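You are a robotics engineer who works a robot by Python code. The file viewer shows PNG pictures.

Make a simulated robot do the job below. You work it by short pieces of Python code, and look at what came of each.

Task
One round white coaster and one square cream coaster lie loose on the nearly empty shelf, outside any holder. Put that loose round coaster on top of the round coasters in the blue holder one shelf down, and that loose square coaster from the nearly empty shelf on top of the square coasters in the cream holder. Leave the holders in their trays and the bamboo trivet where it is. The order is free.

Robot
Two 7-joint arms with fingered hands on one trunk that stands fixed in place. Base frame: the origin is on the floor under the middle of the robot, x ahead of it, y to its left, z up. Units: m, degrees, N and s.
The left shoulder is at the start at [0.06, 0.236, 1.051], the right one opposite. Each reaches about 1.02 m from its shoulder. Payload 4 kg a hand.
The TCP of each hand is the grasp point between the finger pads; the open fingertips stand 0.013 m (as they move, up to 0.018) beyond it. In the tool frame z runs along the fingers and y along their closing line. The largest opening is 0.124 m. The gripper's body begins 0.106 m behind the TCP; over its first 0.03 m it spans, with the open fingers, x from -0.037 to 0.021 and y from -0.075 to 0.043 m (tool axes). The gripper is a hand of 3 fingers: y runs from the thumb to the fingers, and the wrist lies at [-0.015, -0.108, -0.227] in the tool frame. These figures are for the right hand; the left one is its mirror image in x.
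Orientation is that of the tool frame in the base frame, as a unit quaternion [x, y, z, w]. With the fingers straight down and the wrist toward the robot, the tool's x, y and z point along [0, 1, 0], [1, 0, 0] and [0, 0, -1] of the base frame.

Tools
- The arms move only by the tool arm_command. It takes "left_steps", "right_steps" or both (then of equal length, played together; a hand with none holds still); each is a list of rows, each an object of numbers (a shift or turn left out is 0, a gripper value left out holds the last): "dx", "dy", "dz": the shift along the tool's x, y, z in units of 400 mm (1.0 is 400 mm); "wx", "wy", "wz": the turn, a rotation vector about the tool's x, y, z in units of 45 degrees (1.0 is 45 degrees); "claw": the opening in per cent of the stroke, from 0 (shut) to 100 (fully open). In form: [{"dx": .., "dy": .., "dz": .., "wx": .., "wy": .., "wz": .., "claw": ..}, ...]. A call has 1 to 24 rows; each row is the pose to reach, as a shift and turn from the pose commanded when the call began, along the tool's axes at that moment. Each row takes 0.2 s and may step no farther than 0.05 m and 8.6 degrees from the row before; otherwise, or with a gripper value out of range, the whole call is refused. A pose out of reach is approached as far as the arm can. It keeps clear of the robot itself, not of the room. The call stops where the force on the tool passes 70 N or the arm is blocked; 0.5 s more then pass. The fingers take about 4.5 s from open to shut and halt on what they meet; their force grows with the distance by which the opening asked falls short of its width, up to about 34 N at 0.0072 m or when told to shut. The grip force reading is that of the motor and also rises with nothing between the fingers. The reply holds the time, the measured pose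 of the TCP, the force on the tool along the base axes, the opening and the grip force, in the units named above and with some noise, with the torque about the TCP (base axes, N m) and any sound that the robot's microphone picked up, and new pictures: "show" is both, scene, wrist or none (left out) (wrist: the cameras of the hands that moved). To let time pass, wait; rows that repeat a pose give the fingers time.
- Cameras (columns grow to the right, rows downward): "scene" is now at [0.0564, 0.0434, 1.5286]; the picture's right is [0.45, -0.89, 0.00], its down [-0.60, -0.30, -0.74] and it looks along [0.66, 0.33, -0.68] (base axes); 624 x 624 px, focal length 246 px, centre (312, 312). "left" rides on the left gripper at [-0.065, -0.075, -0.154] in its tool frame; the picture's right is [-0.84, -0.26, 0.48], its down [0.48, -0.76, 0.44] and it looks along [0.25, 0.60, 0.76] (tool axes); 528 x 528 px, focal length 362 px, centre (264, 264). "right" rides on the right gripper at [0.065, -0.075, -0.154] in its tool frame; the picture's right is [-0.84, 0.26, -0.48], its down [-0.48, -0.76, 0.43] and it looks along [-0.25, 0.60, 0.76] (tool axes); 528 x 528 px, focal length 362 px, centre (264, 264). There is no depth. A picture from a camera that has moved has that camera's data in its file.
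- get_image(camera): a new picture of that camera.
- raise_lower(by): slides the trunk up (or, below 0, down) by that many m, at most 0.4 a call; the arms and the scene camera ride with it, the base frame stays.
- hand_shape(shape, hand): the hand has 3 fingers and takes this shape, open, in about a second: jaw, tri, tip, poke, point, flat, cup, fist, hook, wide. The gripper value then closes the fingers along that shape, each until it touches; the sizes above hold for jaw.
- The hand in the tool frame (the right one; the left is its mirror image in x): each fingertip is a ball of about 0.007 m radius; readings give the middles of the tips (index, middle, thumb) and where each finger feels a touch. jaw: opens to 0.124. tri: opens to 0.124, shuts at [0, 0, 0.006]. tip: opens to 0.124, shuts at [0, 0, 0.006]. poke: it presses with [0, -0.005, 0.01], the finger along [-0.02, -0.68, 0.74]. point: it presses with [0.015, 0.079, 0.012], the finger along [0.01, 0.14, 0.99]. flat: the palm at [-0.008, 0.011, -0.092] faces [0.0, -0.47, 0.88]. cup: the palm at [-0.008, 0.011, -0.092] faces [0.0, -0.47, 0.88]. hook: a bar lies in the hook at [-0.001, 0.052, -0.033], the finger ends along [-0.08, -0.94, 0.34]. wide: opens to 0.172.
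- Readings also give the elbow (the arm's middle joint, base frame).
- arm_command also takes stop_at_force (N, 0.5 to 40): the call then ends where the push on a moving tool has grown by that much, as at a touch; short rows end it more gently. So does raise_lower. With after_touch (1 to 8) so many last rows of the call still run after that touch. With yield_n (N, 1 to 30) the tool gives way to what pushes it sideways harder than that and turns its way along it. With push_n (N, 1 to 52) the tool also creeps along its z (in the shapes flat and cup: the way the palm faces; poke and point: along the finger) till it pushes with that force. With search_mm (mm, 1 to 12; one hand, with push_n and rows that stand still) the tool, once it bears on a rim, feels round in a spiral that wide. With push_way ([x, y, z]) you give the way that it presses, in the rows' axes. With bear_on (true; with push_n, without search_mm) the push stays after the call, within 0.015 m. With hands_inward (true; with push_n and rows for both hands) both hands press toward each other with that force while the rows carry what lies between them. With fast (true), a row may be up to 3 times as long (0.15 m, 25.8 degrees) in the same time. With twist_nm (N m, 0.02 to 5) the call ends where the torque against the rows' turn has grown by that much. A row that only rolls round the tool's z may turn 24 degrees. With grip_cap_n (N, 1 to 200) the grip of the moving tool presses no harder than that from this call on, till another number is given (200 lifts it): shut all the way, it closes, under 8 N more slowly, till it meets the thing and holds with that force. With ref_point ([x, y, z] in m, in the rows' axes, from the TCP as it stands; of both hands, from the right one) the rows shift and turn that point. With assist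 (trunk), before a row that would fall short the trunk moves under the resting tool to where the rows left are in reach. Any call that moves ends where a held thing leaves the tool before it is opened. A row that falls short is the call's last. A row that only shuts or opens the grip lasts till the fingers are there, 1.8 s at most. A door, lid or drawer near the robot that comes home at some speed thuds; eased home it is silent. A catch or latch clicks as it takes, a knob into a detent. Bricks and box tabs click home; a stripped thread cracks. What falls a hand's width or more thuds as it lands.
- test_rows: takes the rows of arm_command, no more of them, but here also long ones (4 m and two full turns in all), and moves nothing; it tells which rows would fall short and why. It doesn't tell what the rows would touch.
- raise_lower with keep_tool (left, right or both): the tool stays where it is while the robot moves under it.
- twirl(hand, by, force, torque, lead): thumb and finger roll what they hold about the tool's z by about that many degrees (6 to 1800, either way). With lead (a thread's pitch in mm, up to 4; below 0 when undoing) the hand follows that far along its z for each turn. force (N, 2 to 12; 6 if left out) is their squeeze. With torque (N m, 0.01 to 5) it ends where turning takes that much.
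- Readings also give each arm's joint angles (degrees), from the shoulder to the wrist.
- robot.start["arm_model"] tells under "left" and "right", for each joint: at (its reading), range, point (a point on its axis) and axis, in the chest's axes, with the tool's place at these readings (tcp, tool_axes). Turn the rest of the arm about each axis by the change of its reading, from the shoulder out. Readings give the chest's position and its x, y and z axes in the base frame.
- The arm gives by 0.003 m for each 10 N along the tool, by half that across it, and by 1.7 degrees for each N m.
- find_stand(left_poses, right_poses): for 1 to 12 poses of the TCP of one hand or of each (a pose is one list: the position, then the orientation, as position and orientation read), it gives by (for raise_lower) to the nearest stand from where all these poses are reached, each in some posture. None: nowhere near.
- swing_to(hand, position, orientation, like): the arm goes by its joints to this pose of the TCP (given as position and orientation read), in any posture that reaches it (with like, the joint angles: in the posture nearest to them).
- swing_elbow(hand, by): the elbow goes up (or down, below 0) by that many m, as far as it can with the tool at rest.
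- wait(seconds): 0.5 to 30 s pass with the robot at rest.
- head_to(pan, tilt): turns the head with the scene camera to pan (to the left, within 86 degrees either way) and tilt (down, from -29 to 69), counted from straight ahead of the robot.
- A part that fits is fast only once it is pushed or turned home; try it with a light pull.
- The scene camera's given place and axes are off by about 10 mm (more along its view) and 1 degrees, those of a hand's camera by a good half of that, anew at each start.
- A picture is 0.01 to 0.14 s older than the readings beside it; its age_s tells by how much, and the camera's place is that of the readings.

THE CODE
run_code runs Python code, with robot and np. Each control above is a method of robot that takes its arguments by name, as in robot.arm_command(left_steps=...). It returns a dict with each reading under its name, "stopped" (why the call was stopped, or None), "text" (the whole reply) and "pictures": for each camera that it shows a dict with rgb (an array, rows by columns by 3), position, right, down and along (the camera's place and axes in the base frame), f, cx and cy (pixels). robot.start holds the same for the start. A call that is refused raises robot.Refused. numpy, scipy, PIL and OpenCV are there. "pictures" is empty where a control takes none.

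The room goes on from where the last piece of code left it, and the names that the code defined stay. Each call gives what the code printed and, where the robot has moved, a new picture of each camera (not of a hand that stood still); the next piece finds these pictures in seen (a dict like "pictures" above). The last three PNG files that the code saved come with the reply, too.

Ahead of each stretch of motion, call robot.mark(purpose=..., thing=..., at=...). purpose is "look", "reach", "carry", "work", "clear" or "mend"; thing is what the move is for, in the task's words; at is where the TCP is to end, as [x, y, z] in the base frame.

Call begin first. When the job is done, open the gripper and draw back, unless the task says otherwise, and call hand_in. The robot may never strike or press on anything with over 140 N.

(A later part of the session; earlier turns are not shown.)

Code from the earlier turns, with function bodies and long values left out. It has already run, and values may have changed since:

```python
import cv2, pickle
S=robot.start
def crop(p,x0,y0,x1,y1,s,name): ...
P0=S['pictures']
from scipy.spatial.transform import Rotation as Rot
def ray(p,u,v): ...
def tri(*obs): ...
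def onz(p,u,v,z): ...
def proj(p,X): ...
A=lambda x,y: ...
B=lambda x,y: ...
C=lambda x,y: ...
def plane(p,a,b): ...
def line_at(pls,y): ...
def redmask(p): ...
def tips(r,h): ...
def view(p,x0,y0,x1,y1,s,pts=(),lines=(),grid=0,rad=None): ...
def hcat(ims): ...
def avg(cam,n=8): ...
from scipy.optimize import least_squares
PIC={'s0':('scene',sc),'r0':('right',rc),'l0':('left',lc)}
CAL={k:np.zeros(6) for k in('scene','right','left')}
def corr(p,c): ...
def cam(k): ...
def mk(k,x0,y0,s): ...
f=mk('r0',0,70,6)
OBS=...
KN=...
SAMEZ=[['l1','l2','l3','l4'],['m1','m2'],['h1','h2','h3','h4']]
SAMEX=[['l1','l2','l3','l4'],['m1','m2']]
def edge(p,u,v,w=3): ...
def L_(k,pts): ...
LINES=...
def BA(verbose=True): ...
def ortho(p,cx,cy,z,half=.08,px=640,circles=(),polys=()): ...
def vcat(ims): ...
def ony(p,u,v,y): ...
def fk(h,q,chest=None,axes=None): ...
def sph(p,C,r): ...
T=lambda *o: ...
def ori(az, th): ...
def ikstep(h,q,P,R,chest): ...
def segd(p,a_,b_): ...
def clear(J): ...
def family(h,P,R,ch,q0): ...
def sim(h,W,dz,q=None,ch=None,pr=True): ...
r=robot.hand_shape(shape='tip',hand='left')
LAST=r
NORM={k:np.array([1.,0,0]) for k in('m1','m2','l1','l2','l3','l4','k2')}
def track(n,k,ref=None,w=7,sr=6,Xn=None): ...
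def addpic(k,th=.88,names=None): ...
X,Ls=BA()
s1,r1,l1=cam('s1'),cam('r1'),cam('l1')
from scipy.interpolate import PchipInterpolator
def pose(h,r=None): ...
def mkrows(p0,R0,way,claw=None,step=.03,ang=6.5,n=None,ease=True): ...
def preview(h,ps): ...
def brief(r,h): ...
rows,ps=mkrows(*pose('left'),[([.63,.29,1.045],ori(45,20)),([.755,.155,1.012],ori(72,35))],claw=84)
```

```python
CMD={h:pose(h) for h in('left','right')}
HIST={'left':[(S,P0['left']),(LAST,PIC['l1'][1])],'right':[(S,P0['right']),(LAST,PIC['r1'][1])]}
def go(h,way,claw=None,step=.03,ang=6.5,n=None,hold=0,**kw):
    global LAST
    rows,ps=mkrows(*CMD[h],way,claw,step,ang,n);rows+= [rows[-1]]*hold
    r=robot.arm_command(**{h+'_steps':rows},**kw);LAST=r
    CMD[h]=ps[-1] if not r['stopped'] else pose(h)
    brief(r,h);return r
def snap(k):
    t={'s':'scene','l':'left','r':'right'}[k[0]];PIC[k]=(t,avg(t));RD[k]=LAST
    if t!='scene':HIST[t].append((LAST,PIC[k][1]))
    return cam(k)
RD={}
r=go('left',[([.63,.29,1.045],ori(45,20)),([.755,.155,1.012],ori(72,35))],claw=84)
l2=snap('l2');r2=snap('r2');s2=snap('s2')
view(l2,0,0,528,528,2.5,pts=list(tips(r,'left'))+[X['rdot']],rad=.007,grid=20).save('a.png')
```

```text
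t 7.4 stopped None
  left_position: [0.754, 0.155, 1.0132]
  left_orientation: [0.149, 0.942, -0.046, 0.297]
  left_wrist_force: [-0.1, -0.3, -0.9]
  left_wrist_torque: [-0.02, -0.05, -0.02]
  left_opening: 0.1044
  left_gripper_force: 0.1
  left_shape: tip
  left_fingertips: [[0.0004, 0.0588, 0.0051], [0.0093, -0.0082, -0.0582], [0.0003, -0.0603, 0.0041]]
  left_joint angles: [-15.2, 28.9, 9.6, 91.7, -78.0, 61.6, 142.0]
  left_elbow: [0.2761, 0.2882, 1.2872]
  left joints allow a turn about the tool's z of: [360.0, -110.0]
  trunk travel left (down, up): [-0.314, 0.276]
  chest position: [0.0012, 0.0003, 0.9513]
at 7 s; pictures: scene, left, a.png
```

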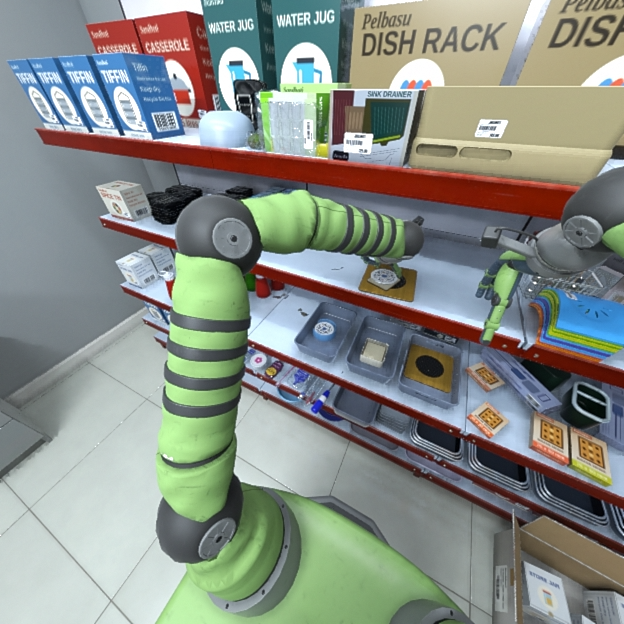

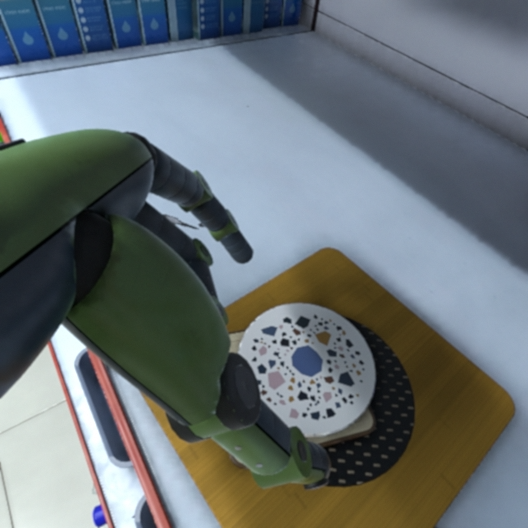

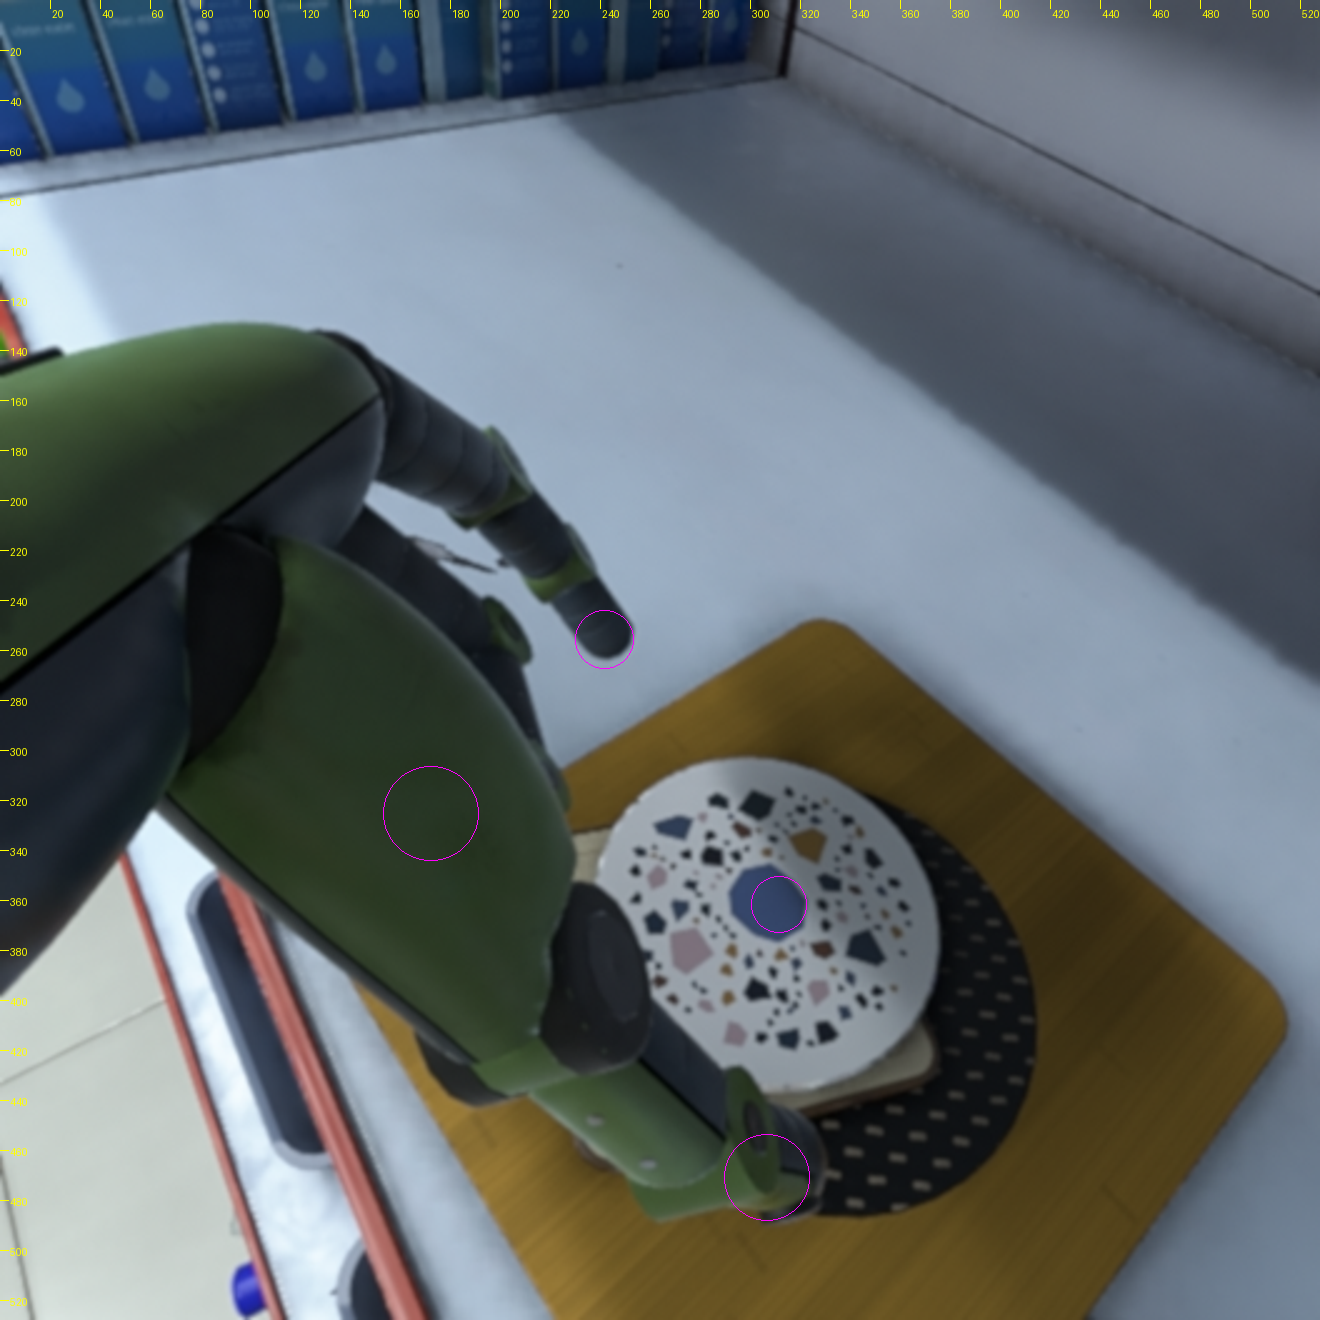

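```python
for h in HIST:
    for r_,p in HIST[h]:
        P,R=pose(h,r_);print(h,R.inv().apply(p['position']-P),R.inv().apply(p['along']))
m=mk('l2',0,0,2.5)
X['rdot2']=None;del X['rdot2']
for n,o in {'ror':f(481,327),'rdk1':f(398,293),'rdk2':f(592,415),'rpk':f(398,453),'rbl':f(306,333),'rdk3':f(549,509)}.items():
    OBS[n]=[o];X[n]=onz(cam('r0'),o[1],o[2],X['rdot'][2])
    t=track(n,'r1',w=5,sr=3);OBS[n].append(t[0]);print(n,t)
RP=['rdot','ror','rdk1','rdk2','rpk','rbl','rdk3']
for n in RP:
    t=track(n,'l2',ref=[o for o in OBS[n] if o[0]=='r0'][0],w=18 if n=='rdot' else 12,sr=8);OBS[n].append(t[0][:3]+(.7,));print(n,t)
SAMEZ.append(RP)
KN+=[(tips(r,'left')[0],('l2',241.8,252,1.2))]
hcat([view(l2,250,380,400,500,6,grid=10),view(r2,0,0,140,130,6,pts=tips(r,'left'),rad=.007,grid=10)]).save('a.png')
X,Ls=BA()
```

```text
left [-0.0649 -0.0767 -0.154 ] [0.254  0.5985 0.7598]
left [-0.0646 -0.0751 -0.1545] [0.2539 0.5976 0.7604]
left [-0.0655 -0.0745 -0.1542] [0.2561 0.596  0.761 ]
right [ 0.0659 -0.0764 -0.1538] [-0.2543  0.5977  0.7604]
right [ 0.0672 -0.0762 -0.1535] [-0.2542  0.5967  0.7611]
right [ 0.0658 -0.0756 -0.1544] [-0.2539  0.597   0.761 ]
ror (('r1', np.float64(89.59671610401145), np.float64(59.49150292209957), 0.4), 0.9850010275840759)
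rdk1 (('r1', np.float64(73.30537643579768), np.float64(51.67491506375758), 0.4), 0.9835364818572998)
rdk2 (('r1', np.float64(111.41039222312963), np.float64(77.52811436790556), 0.4), 0.9812037348747253)
rpk (('r1', np.float64(73.63675164810886), np.float64(80.83752722783703), 0.4), 0.9470390677452087)
rbl (('r1', np.float64(55.24614753077042), np.float64(56.98482447493426), 0.4), 0.9848713278770447)
rdk3 (('r1', np.float64(103.40063583285055), np.float64(93.92530094876915), 0.4), 0.9663254022598267)
rdot (('l2', np.float64(307.5462683782999), np.float64(360.38184728811257), 0.4), 0.8877309560775757)
ror (('l2', np.float64(323.227826943584), np.float64(337.84379236971597), 0.4), 0.9522983431816101)
rdk1 (('l2', np.float64(303.2675631136827), np.float64(321.7529331822092), 0.4), 0.8980829119682312)
rdk2 (('l2', np.float64(346.6635840032984), np.float64(378.49780842018885), 0.4), 0.9362398386001587)
rpk (('l2', np.float64(275.50311636152304), np.float64(379.78237769130584), 0.4), 0.9667359590530396)
rbl (('l2', np.float64(269.6158437133766), np.float64(330.59672675636665), 0.4), 0.9761422872543335)
rdk3 (('l2', np.float64(315.41017630441945), np.float64(415.2344294026967), 0.4), 0.9623687267303467)
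rms 0.4195247669508632 worst [('knl2', np.float64(2.5)), ('priorleft', np.float64(1.8)), ('kns0', np.float64(1.6)), ('scrs0', np.float64(-1.5)), ('priorleft', np.float64(1.5)), ('box2s0', np.float64(1.3)), ('box2s0', np.float64(1.1)), ('knl0', np.float64(-1.0))]
scene [ 0.3008 -0.4505 -0.2227] [ 0.0029 -0.0052  0.0101] sd [0.142  0.1522 0.1187] [0.0025 0.002  0.0017]
right [-0.0272  0.001   0.1905] [-0.0001 -0.0009 -0.0011] sd [0.1383 0.126  0.1132] [0.0008 0.0007 0.0015]
left [0.0613 0.1454 0.6665] [ 0.0005  0.0052 -0.0039] sd [0.1863 0.1756 0.1424] [0.0008 0.0009 0.0015]
yaw -0.204776807031304
m1 [ 0.6789 -0.2147  0.9175] [0.0024 0.0016 0.0028]
m2 [ 0.6791 -0.2846  0.9174] [0.0025 0.002  0.003 ]
l1 [ 0.5945 -0.212   0.5626] [0.0023 0.0017 0.0039]
l2 [ 0.5945 -0.2815  0.5622] [0.0024 0.0021 0.0039]
k2 [ 0.597  -0.2802  0.3021] [0.0031 0.0028 0.0082]
h1 [ 0.7113 -0.308   0.6041] [0.0029 0.0023 0.0043]
h2 [ 0.6835 -0.3521  0.6041] [0.0029 0.0025 0.0043]
h3 [ 0.6359 -0.3229  0.6044] [0.0026 0.0023 0.0043]
h4 [ 0.6644 -0.2788  0.6041] [0.0027 0.0021 0.0043]
h5 [ 0.8154 -0.319   0.6048] [0.0047 0.0032 0.0067]
rdot [0.7859 0.1463 0.9656] [0.001  0.0007 0.0014]
bdot [0.7809 0.3508 0.6238] [0.0034 0.0016 0.0061]
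scr [0.7922 0.2995 0.9518] [0.0024 0.0013 0.0024]
l3 [0.5916 0.6181 0.5624] [0.0018 0.0024 0.0039]
l4 [0.5907 0.6888 0.5622] [0.0021 0.0029 0.004 ]
box1 [0.6912 0.8172 1.0457] [0.0091 0.0172 0.0112]
box2 [0.6828 0.8217 1.0229] [0.0097 0.0194 0.0136]
ring [0.6316 1.0455 0.7273] [0.0051 0.0168 0.0149]
cream [0.7558 0.1133 0.6219] [0.0082 0.0034 0.0171]
ror [0.8045 0.1534 0.9657] [0.0011 0.0008 0.0015]
rdk1 [0.8005 0.1698 0.9657] [0.0011 0.0008 0.0016]
rdk2 [0.7993 0.1245 0.9656] [0.0011 0.0007 0.0015]
rpk [0.7615 0.1466 0.9657] [0.0009 0.0007 0.0014]
rbl [0.7771 0.1759 0.966 ] [0.001  0.0008 0.0015]
rdk3 [0.7692 0.1177 0.9657] [0.0009 0.0007 0.0014]
topbot [0.6409 1.2571] [0.0056 0.0027]
midtop [0.6848 0.944 ] [0.0024 0.0037]
midbot [0.6762 0.9007] [0.0024 0.0042]
lowtop [0.5995 0.5811] [0.002  0.0056]
at 7 s; pictures: a.png
```

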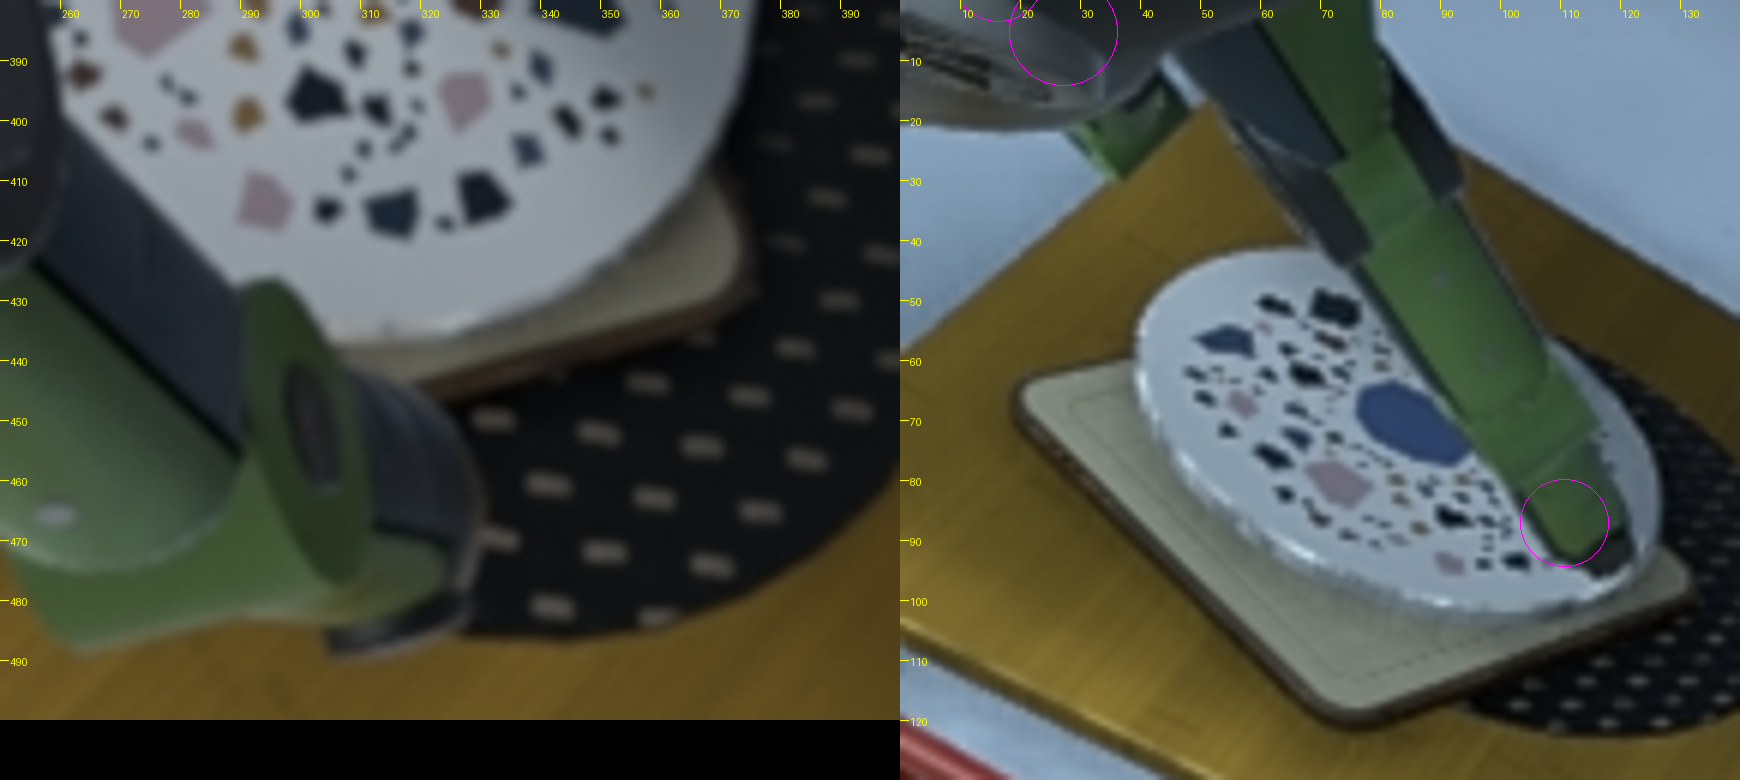

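```python
print(PIC['r1'][1]['position'],PIC['r2'][1]['position'],PIC['r1'][1]['along'],PIC['r2'][1]['along'],PIC['s1'][1]['position'],PIC['s2'][1]['position'])
R=ori(72,35);G=np.array([.7859,.1463,.9645])
r=go('left',[(G+[0,0,.012]-R.apply([0,-.0005,.0057]),R)],step=.015)
l3=snap('l3');r3=snap('r3')
print(PIC['r3'][1]['position'],CMD['left'][0])
hcat([view(l3,200,220,420,520,4,pts=list(tips(r,'left'))+[X['rdot']],rad=.007,grid=20),view(r3,0,0,160,130,6,pts=tips(r,'left'),rad=.007,grid=10)]).save('a.png')
```

```text
[ 0.4383 -0.018   1.2688] [ 0.438  -0.0188  1.2703] [ 0.5956 -0.2553 -0.7616] [ 0.5959 -0.255  -0.7615] [0.0562 0.0434 1.4291] [0.0569 0.0424 1.4291]
t 8.6 stopped None
  left_position: [0.7811, 0.1488, 0.9812]
  left_orientation: [0.149, 0.942, -0.046, 0.297]
  left_wrist_force: [0.8, 0.0, 0.0]
  left_wrist_torque: [0.0, -0.01, -0.01]
  left_opening: 0.1044
  left_gripper_force: 0.1
  left_shape: tip
  left_fingertips: [[0.0004, 0.0588, 0.0051], [0.0093, -0.0082, -0.0582], [0.0003, -0.0603, 0.0041]]
  left_joint angles: [-14.9, 33.8, 8.4, 88.4, -79.5, 60.0, 143.3]
  left_elbow: [0.3037, 0.2752, 1.2708]
  left joints allow a turn about the tool's z of: [360.0, -100.0]
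  trunk travel left (down, up): [-0.314, 0.276]
  chest position: [0.0014, 0.0002, 0.9513]
[ 0.438  -0.0188  1.2702] [0.7829 0.1478 0.9812]
at 9 s; pictures: scene, left, a.png
```

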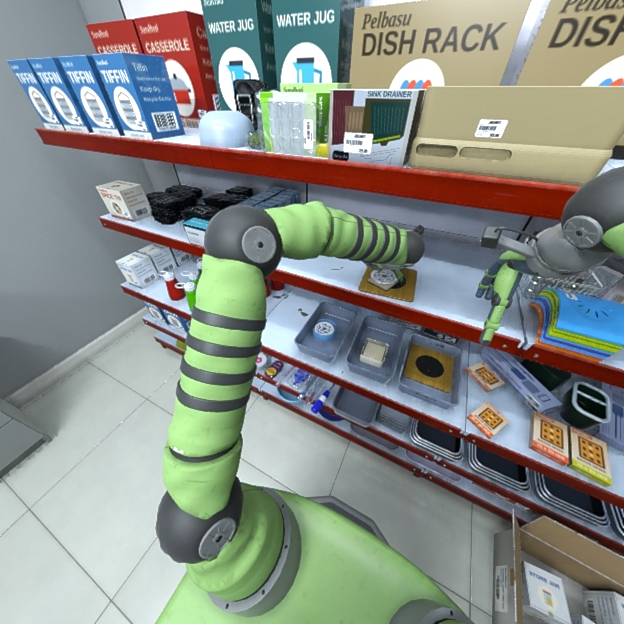

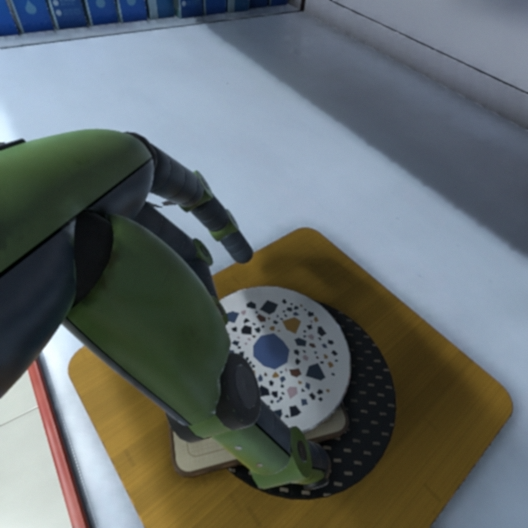

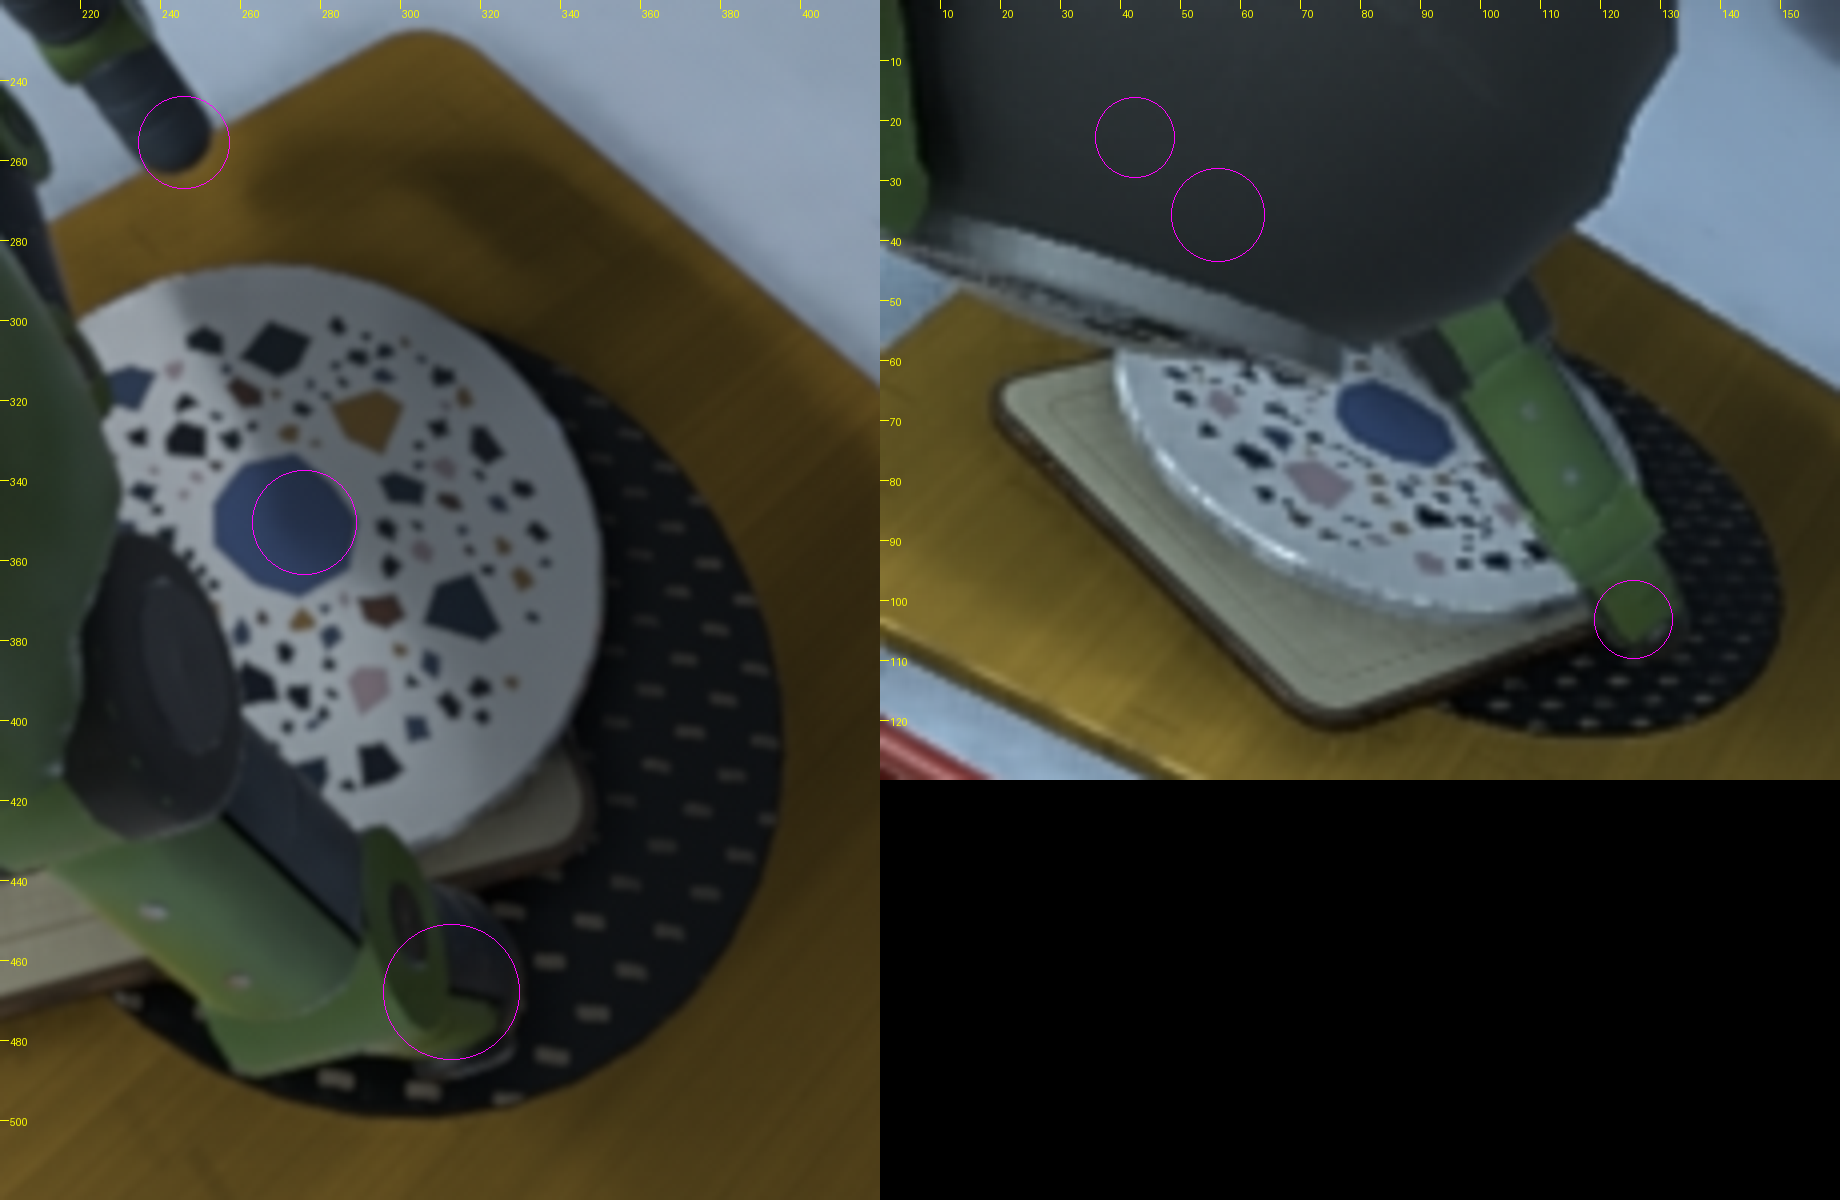

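```python
NOM={}
for h in HIST:
    Ms=[];
    for r_,p in HIST[h]:
        P,R_=pose(h,r_);print(h,R_.inv().apply(p['position']-P),R_.inv().apply(p['along']))
        Ms.append(R_.inv()*Rot.from_matrix(np.array([p['right'],p['down'],p['along']]).T))
    NOM[h]=(np.array([.0653*(1 if h=='right' else -1),-.0753,-.154]),Rot.concatenate(Ms).mean())
def toolof(k):
    h,p=PIC[k];R_=Rot.from_matrix(np.array([p['right'],p['down'],p['along']]).T)*NOM[h][1].inv();return p['position']-R_.apply(NOM[h][0]),R_
RD['l0']=S;RD['l1']=HIST['left'][1][0];RD['r0']=S;RD['r1']=RD['l1']
for k in('l0','l1','l2','l3'):
    rr=RD[k];t=fk('left',rr['left_joint angles'],np.zeros(3))[2]
    print(k,toolof(k)[0],pose('left',rr)[0],np.array(rr['chest position'])+np.array(rr['chest axes']).T@t)
for k in('r0','r1','r2','r3'):print(k,toolof(k)[0],pose('right',RD[k])[0])
print(seen['left']['position'],PIC['l3'][1]['position'])
for n in ['rdot','ror','rdk1','rdk2']:
    t=track(n,'l3',ref=[o for o in OBS[n] if o[0]=='l2'][0],w=20 if n=='rdot' else 12,sr=8);OBS[n].append(t[0]);print(n,t)
```

```text
left [-0.0649 -0.0767 -0.154 ] [0.254  0.5985 0.7598]
left [-0.0646 -0.0751 -0.1545] [0.2539 0.5976 0.7604]
left [-0.0655 -0.0745 -0.1542] [0.2561 0.596  0.761 ]
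left [-0.0635 -0.0741 -0.1559] [0.2558 0.5969 0.7606]
right [ 0.0659 -0.0764 -0.1538] [-0.2543  0.5977  0.7604]
right [ 0.0672 -0.0762 -0.1535] [-0.2542  0.5967  0.7611]
right [ 0.0658 -0.0756 -0.1544] [-0.2539  0.597   0.761 ]
right [ 0.0658 -0.0757 -0.1543] [-0.2539  0.5971  0.7609]
l0 [0.5688 0.4772 1.1564] [0.5699 0.4769 1.1563] [0.5684 0.4756 1.1586]
l1 [0.5692 0.4773 1.0563] [0.5689 0.4768 1.0558] [0.5677 0.4764 1.0587]
l2 [0.7542 0.1554 1.0133] [0.754  0.155  1.0132] [0.7525 0.1535 1.0138]
l3 [0.779  0.1506 0.9817] [0.7811 0.1488 0.9812] [0.779  0.1482 0.9831]
r0 [ 0.5134 -0.0847  1.2154] [ 0.5144 -0.0852  1.2155]
r1 [ 0.5133 -0.0836  1.1148] [ 0.5143 -0.0854  1.1153]
r2 [ 0.5131 -0.0842  1.1162] [ 0.5134 -0.0848  1.1159]
r3 [ 0.5131 -0.0843  1.1162] [ 0.5135 -0.0848  1.1159]
[0.7227 0.0895 1.1452] [0.7227 0.0895 1.1452]
rdot (('l3', np.float64(271.75287389972937), np.float64(350.20057054430947), 0.4), 0.966581404209137)
ror (('l3', np.float64(291.55559172482623), np.float64(324.83810856825903), 0.4), 0.9901419878005981)
rdk1 (('l3', np.float64(269.4909147974734), np.float64(306.78625768354766), 0.4), 0.9395613670349121)
rdk2 (('l3', np.float64(316.21640356869), np.float64(371.23869911227155), 0.4), 0.9851506352424622)
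at 9 s; pictures: none, as the robot has not moved
```

```python
RAW={k:dict(v[1]) for k,v in PIC.items()}
TOOL={}
def fuse(k):
    h=PIC[k][0];RAW.setdefault(k,dict(PIC[k][1]));PIC[k]=(h,dict(RAW[k]))
    Pc,Rc=toolof(k);P,R_=pose(h,RD[k]);P=.7*P+.3*Pc;R_=Rot.concatenate([Rc,R_]).mean();TOOL[k]=(P,R_)
    p=PIC[k][1];p['position']=P+R_.apply(NOM[h][0]);p['right'],p['down'],p['along']=(R_*NOM[h][1]).as_matrix().T
for k in PIC:
    if k[0]!='s':fuse(k)
OFF={}
def cam(k):
    return corr(PIC[k][1],CAL[PIC[k][0]]) if k not in OFF else corr(shift(k,OFF[k]),CAL[PIC[k][0]])
def shift(k,o):
    p=dict(PIC[k][1]);dR=Rot.from_rotvec(o[:3]);c0=TOOL[k][0] if k in TOOL else p['position']
    p['position']=c0+o[3:]+dR.apply(p['position']-c0)
    for a_ in('right','down','along'):p[a_]=dR.apply(p[a_])
    return p
def tool(k):
    o=OFF.get(k,np.zeros(6));return TOOL[k][0]+o[3:],Rot.from_rotvec(o[:3])*TOOL[k][1]
KN=[x for x in KN if x[1][0]=='s0']
KT=[([.0083,.069,.0051],('r0',279.8,244,1.)),([-.0092,.0694,.0048],('r0',302.2,256.7,1.)),([-.0083,.0691,.0053],('l0',248.8,234.6,1.)),([.0092,.0694,.0046],('l0',226.6,248.3,1.)),([.0002,.0588,.0051],('l2',241.8,252,1.2))]
def BA(show=None):
    names=list(OBS);ln=list(LINES);cs=list(CAL);pk=sorted({o[0] for n in OBS for o in OBS[n]})
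    X0=[X[n] if n in X else tri(*[(cam(o[0]),o[1],o[2]) for o in OBS[n]])[0] for n in names]
    x0=np.r_[np.concatenate([CAL[k] for k in cs]),0,np.ravel(X0),np.ravel([Ls[k] for k in ln]),np.ravel([OFF.get(k,np.zeros(6)) for k in pk])]
    i1=19+3*len(names);i2=i1+2*len(ln)
    def un(x):
        return {k:x[6*i:6*i+6] for i,k in enumerate(cs)},x[18],dict(zip(names,x[19:i1].reshape(-1,3))),dict(zip(ln,x[i1:i2].reshape(-1,2))),dict(zip(pk,x[i2:].reshape(-1,6)))
    def res(x,lab=None):
        C,yaw,X,Ls,O=un(x);cm={k:corr(shift(k,O[k]),C[PIC[k][0]]) for k in pk};r=[]
        def add(n,v):
            v=np.atleast_1d(v);r.extend(v)
            if lab is not None:lab.extend([n]*len(v))
        for k in cs:add('prior'+k,C[k]/((1 if k=='scene' else .6)*np.array([.011,.011,.011,.006,.006,.012])))
        for k in pk:add('off'+k,O[k]/np.array([.001]*3+[.0007]*3))
        for n in names:
            for k,u,v,sg in OBS[n]:add(n+k,(proj(cm[k],X[n])-[u,v])/sg)
        for P,(k,u,v,sg) in KN:add('kn'+k,(proj(cm[k],P)-[u,v])/sg)
        for P,(k,u,v,sg) in KT:add('kt'+k,(proj(corr(PIC[k][1],C[PIC[k][0]]),TOOL[k][0]+TOOL[k][1].apply(P))-[u,v])/sg)
        for G_ in SAMEZ:
            z=np.array([X[n][2] for n in G_]);add('z'+G_[0],(z-z.mean())/.0005)
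        for G_ in SAMEX:
            z=np.array([X[n][0]-yaw*X[n][1] for n in G_]);add('x'+G_[0],(z-z.mean())/.002)
        for n in ln:
            for k,u,v in LINES[n]:
                p=cm[k];P=np.array([Ls[n][0],0,Ls[n][1]])-p['position'];nn=np.array([-P[2],P[2]*yaw,P[0]-P[1]*yaw])
                l=np.array([nn@p['right'],nn@p['down'],nn@p['along']])
                add(n+k,(l@[u-p['cx'],v-p['cy'],p['f']])/np.hypot(l[0],l[1])/1.)
        return np.array(r)
    o=least_squares(res,x0,x_scale=.01,max_nfev=6)
    C,yaw,X_,Ls_,O=un(o.x);CAL.update(C);OFF.update(O);lab=[];rr=res(o.x,lab)
    Cs,ys,Xs,Lss,Os=un(np.sqrt(np.diag(np.linalg.inv(o.jac.T@o.jac))))
    print('rms',rr.std(),'worst',[(lab[i],round(float(rr[i]),1)) for i in np.argsort(-abs(rr))[:6]])
    for k in cs:print(k,np.degrees(C[k][:3]),C[k][3:],'sd',Cs[k][3:])
    for n in show or names:print(n,X_[n],Xs[n])
    print({k:(O[k][3:]*1000).round(1).tolist() for k in pk})
    return X_,Ls_
X,Ls=BA(['rdot','bdot','scr'])
for k in('l2','l3'):
    P,R_=tool(k);print(k,P,P+R_.apply(LAST['left_fingertips'])-X['rdot'])
cr=[(X['rdot'][0],X['rdot'][1],.043)]
hcat([ortho(cam('l2'),.78,.14,X['rdot'][2],circles=cr,px=800),ortho(cam('l3'),.78,.14,X['rdot'][2],px=800,circles=cr+[(t[0],t[1],.007) for t in P+R_.apply(LAST['left_fingertips'])])]).save('a.png')
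```

```text
rms 0.30934796843561735 worst [('priorleft', 1.7), ('priorleft', 1.5), ('box2s0', 1.2), ('kns0', 1.1), ('box2s0', 1.1), ('scrs0', -1.1)]
scene [ 0.3093 -0.3598 -0.3771] [ 0.0022 -0.0045  0.0098] sd [0.0029 0.0023 0.002 ]
right [0.0227 0.1929 0.0708] [-0.0019 -0.0004 -0.0018] sd [0.001  0.0008 0.0019]
left [0.0787 0.2406 0.5563] [ 0.0002  0.006  -0.0041] sd [0.001  0.001  0.0016]
rdot [0.7848 0.1451 0.9669] [0.0012 0.001  0.0018]
bdot [0.7811 0.3497 0.6219] [0.0037 0.002  0.0066]
scr [0.7941 0.2985 0.9494] [0.0028 0.0014 0.0029]
{'l0': [-0.3, -0.2, -0.1], 'l1': [-0.1, 0.1, -0.2], 'l2': [-0.1, 0.1, -0.1], 'l3': [0.3, -0.1, 0.1], 'r0': [0.2, -0.2, -0.1], 'r1': [-0.0, 0.0, 0.3], 's0': [0.2, 0.0, -0.2], 's1': [-0.1, -0.0, 0.2]}
l2 [0.7539 0.1552 1.0131] [[-0.0104  0.0653  0.0419]
 [-0.0724  0.0149  0.0886]
 [-0.0474 -0.0479  0.0427]]
l3 [0.7808 0.1492 0.9814] [[ 0.0165  0.0593  0.0103]
 [-0.0456  0.0089  0.0569]
 [-0.0206 -0.0539  0.011 ]]
at 9 s; pictures: a.png
```

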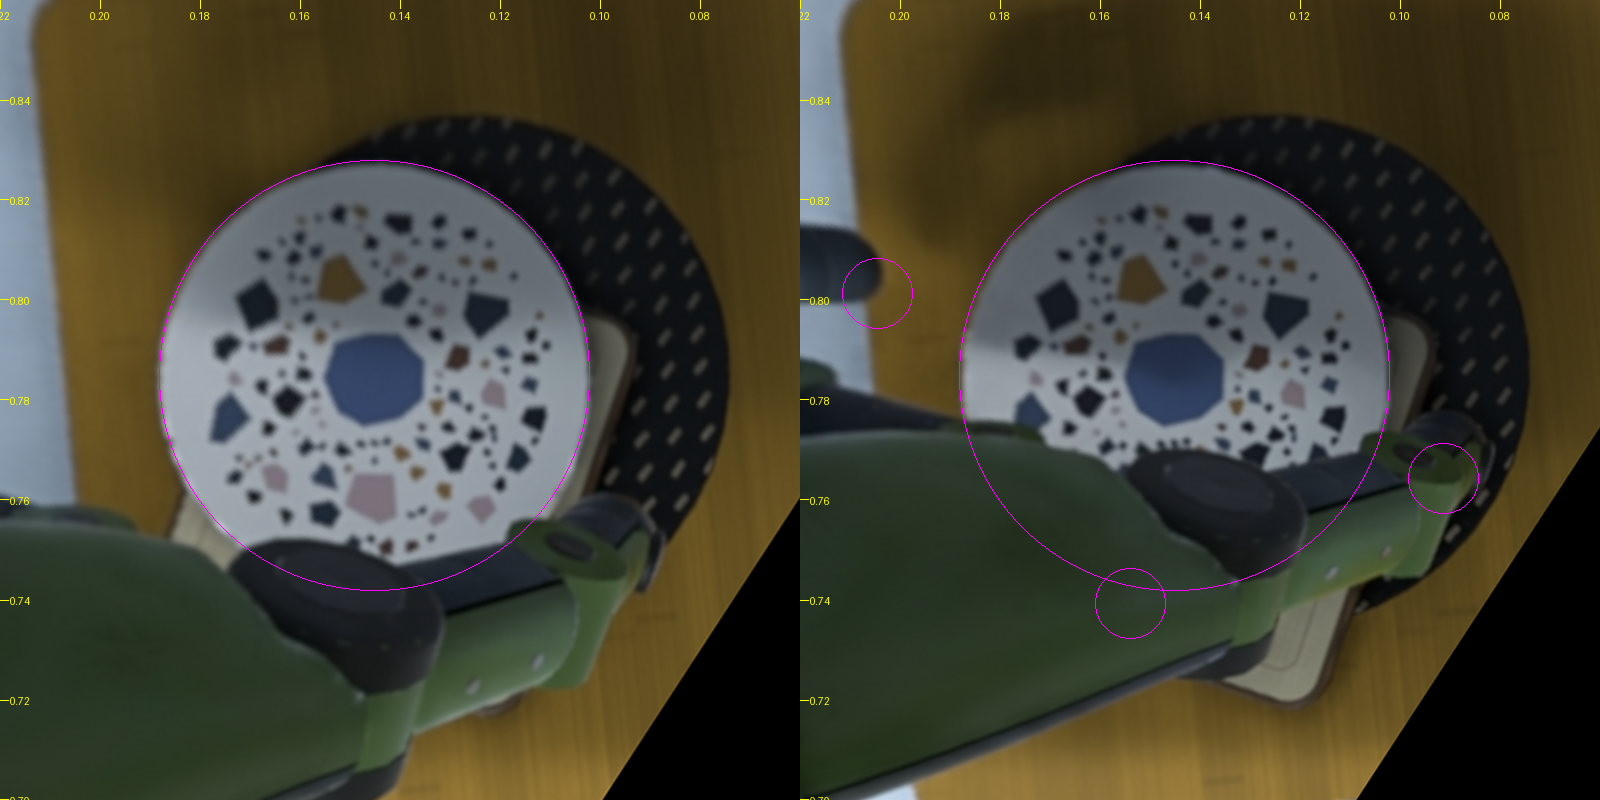

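```python
def rel(h,offs,claw=None,rots=None,**kw):
    global LAST
    p0,R0=CMD[h];rows=[]
    for i,o in enumerate(offs):
        dd=R0.inv().apply(o)/.4;row=dict(zip(('dx','dy','dz'),map(float,dd)))
        if rots is not None:row.update(zip(('wx','wy','wz'),map(float,R0.inv().apply(rots[i])/45)))
        cl=claw[i] if isinstance(claw,(list,np.ndarray)) else claw
        if cl is not None:row['claw']=float(cl)
        rows.append(row)
    r=robot.arm_command(**{h+'_steps':rows},**kw);LAST=r
    R1=R0 if rots is None else Rot.from_rotvec(np.radians(rots[-1]))*R0
    CMD[h]=(p0+offs[-1],R1) if not r['stopped'] else (pose(h)[0],R0 if rots is None else pose(h)[1])
    brief(r,h);return r
offs=[np.array([.0015,-.0027,-.008])*t for t in(.4,.75,1)]+[np.array([.0015,-.0027,-.008-.0006*i]) for i in range(1,17)]
r=rel('left',offs,stop_at_force=1.5)
l4=snap('l4');fuse('l4');print(TOOL['l4'][0],tips(r,'left'))
```

```text
t 12.0 stopped stopped in row 15 (left hand): the force on the tool changed by as much as was asked; the commanded pose now lies on the row's line, as far along as the tool got
  left_position: [0.783, 0.1427, 0.9693]
  left_orientation: [0.149, 0.942, -0.046, 0.297]
  left_wrist_force: [-0.3, -0.3, 0.3]
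  left_wrist_torque: [0.06, -0.02, -0.05]
  left_opening: 0.1047
  left_gripper_force: 0.0
  left_shape: tip
  left_fingertips: [[0.0004, 0.0588, 0.0051], [0.0093, -0.0082, -0.0582], [0.0003, -0.0603, 0.0041]]
  left_touch: [[0.0046, 0.0632, 0.0118], -, -]
  left_joint angles: [-14.3, 35.1, 9.3, 88.6, -81.1, 60.2, 145.1]
  left_elbow: [0.311, 0.2728, 1.2619]
  left joints allow a turn about the tool's z of: [360.0, -100.0]
  trunk travel left (down, up): [-0.314, 0.276]
  chest position: [0.0017, 0.0005, 0.9504]
  stopped in row 15 (left hand): the force on the tool changed by as much as was asked; the commanded pose now lies on the row's line, as far along as the tool got
[0.7824 0.1431 0.9691] [[0.8036 0.1978 0.965 ]
 [0.7415 0.1475 1.0116]
 [0.7664 0.0847 0.9657]]
at 12 s; pictures: scene, left
```

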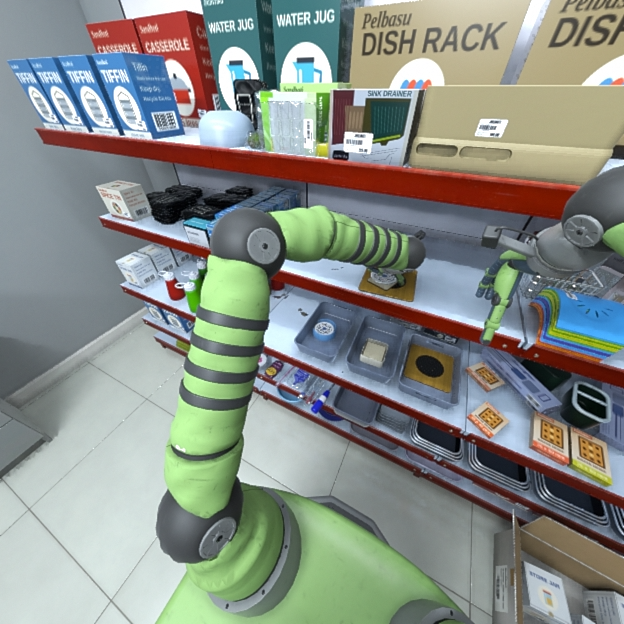

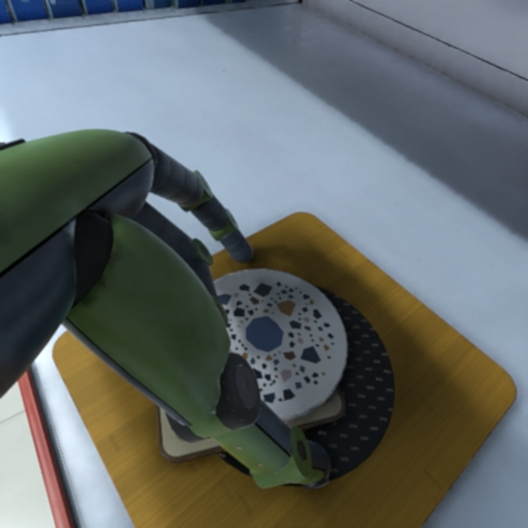

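```python
for n in ['rdot','ror','rdk1','rdk2']:
    t=track(n,'l4',ref=[o for o in OBS[n] if o[0]=='l2'][0],w=20 if n=='rdot' else 12,sr=8);OBS[n].append(t[0]);print(n,t[1],np.array(t[0][1:3])-proj(cam('l4'),X[n]))
X,Ls=BA(['rdot','bdot','scr'])
for k in('l3','l4'):
    P,R_=tool(k);t=P+R_.apply(LAST['left_fingertips'])-X['rdot'];print(k,P,t[0],t[2],(t[0]+t[2])/2)
cr=[(X['rdot'][0],X['rdot'][1],.0425)]
hcat([view(cam('l4'),200,220,420,520,3),ortho(cam('l4'),.78,.14,X['rdot'][2],px=900,circles=cr+[(t[0],t[1],.007) for t in P+R_.apply(LAST['left_fingertips'])])]).save('a.png')
```

```text
rdot 0.9550988674163818 [0.  1.6]
ror 0.9527682065963745 [0.4 1.4]
rdk1 0.9817324280738831 [0.4 1.4]
rdk2 0.9631091356277466 [0.4 1.6]
rms 0.3090861346480751 worst [('priorleft', 1.6), ('priorleft', 1.5), ('box2s0', 1.2), ('kns0', 1.1), ('scrs0', -1.1), ('box2s0', 1.1)]
scene [ 0.2792 -0.3615 -0.3661] [ 0.0022 -0.0047  0.0097] sd [0.0029 0.0023 0.002 ]
right [-0.0095  0.1848  0.0644] [-0.0018 -0.0005 -0.0017] sd [0.001  0.0008 0.0018]
left [0.0466 0.2574 0.5649] [ 0.0001  0.0058 -0.0039] sd [0.001  0.001  0.0016]
rdot [0.7848 0.1451 0.9666] [0.0011 0.0009 0.0017]
bdot [0.781  0.3497 0.6215] [0.0037 0.002  0.0066]
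scr [0.7941 0.2985 0.9491] [0.0027 0.0014 0.0029]
{'l0': [-0.3, -0.2, -0.1], 'l1': [-0.1, 0.1, -0.2], 'l2': [-0.2, -0.1, -0.2], 'l3': [0.3, -0.3, 0.0], 'l4': [0.2, 0.4, 0.2], 'r0': [0.2, -0.2, -0.1], 'r1': [-0.1, 0.0, 0.3], 's0': [0.2, 0.0, -0.2], 's1': [-0.1, -0.0, 0.2]}
l3 [0.7807 0.149  0.9814] [0.0165 0.0591 0.0105] [-0.0206 -0.0541  0.0112] [-0.0021  0.0025  0.0108]
l4 [0.7826 0.1435 0.9693] [ 0.0184  0.0536 -0.0016] [-0.0187 -0.0596 -0.0009] [-0.0002 -0.003  -0.0013]
at 12 s; pictures: a.png
```

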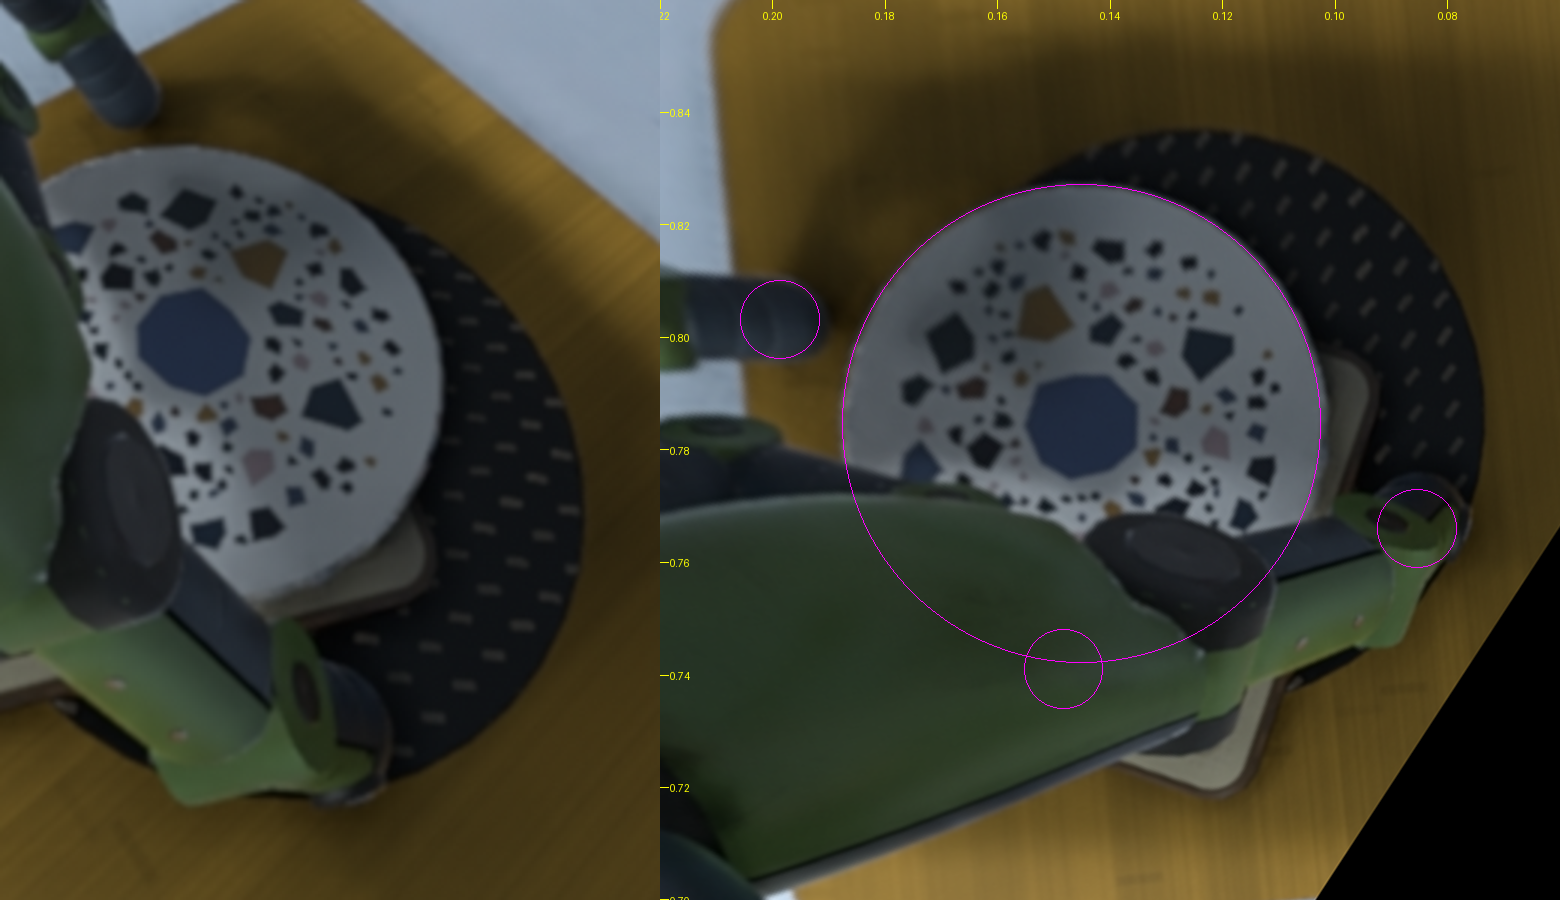

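```python
o=np.array([-.0003,.0012,.0016])
r=rel('left',[o,o,o],claw=[84,84,0],grip_cap_n=10)
l5=snap('l5');fuse('l5');print(TOOL['l5'][0],tips(r,'left'))
P,R_=tool('l5')
hcat([view(cam('l5'),200,220,420,520,3),ortho(cam('l5'),.78,.14,X['rdot'][2],px=900,circles=cr+[(t[0],t[1],.007) for t in P+R_.apply(LAST['left_fingertips'])])]).save('a.png')
view(snap('r5'),0,0,160,140,6).save('b.png')
```

```text
t 14.4 stopped None
  left_position: [0.7825, 0.1437, 0.9707]
  left_orientation: [0.148, 0.942, -0.048, 0.297]
  left_wrist_force: [-0.4, 0.0, 2.2]
  left_mean force: [0.08, 0.11, 1.01]
  left_wrist_torque: [-0.1, 0.05, 0.04]
  left_opening: 0.081
  left_gripper_force: 10.9
  left_shape: tip
  left_fingertips: [[0.0004, 0.0429, 0.0051], [0.0078, -0.0086, -0.0669], [0.0003, -0.0515, 0.004]]
  left_touch: [[-0.0001, 0.0392, 0.0048], -, [0.0022, -0.0461, 0.0034]]
  left_joint angles: [-14.1, 34.8, 9.4, 88.5, -80.7, 60.0, 144.7]
  left_elbow: [0.3114, 0.2751, 1.2605]
  left joints allow a turn about the tool's z of: [360.0, -100.0]
  trunk travel left (down, up): [-0.314, 0.276]
  chest position: [0.0017, 0.0005, 0.9504]
[0.7826 0.1443 0.9709] [[0.7982 0.1837 0.9662]
 [0.7373 0.1494 1.021 ]
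 [0.7686 0.0941 0.9674]]
at 14 s; pictures: scene, left, a.png, b.png
```

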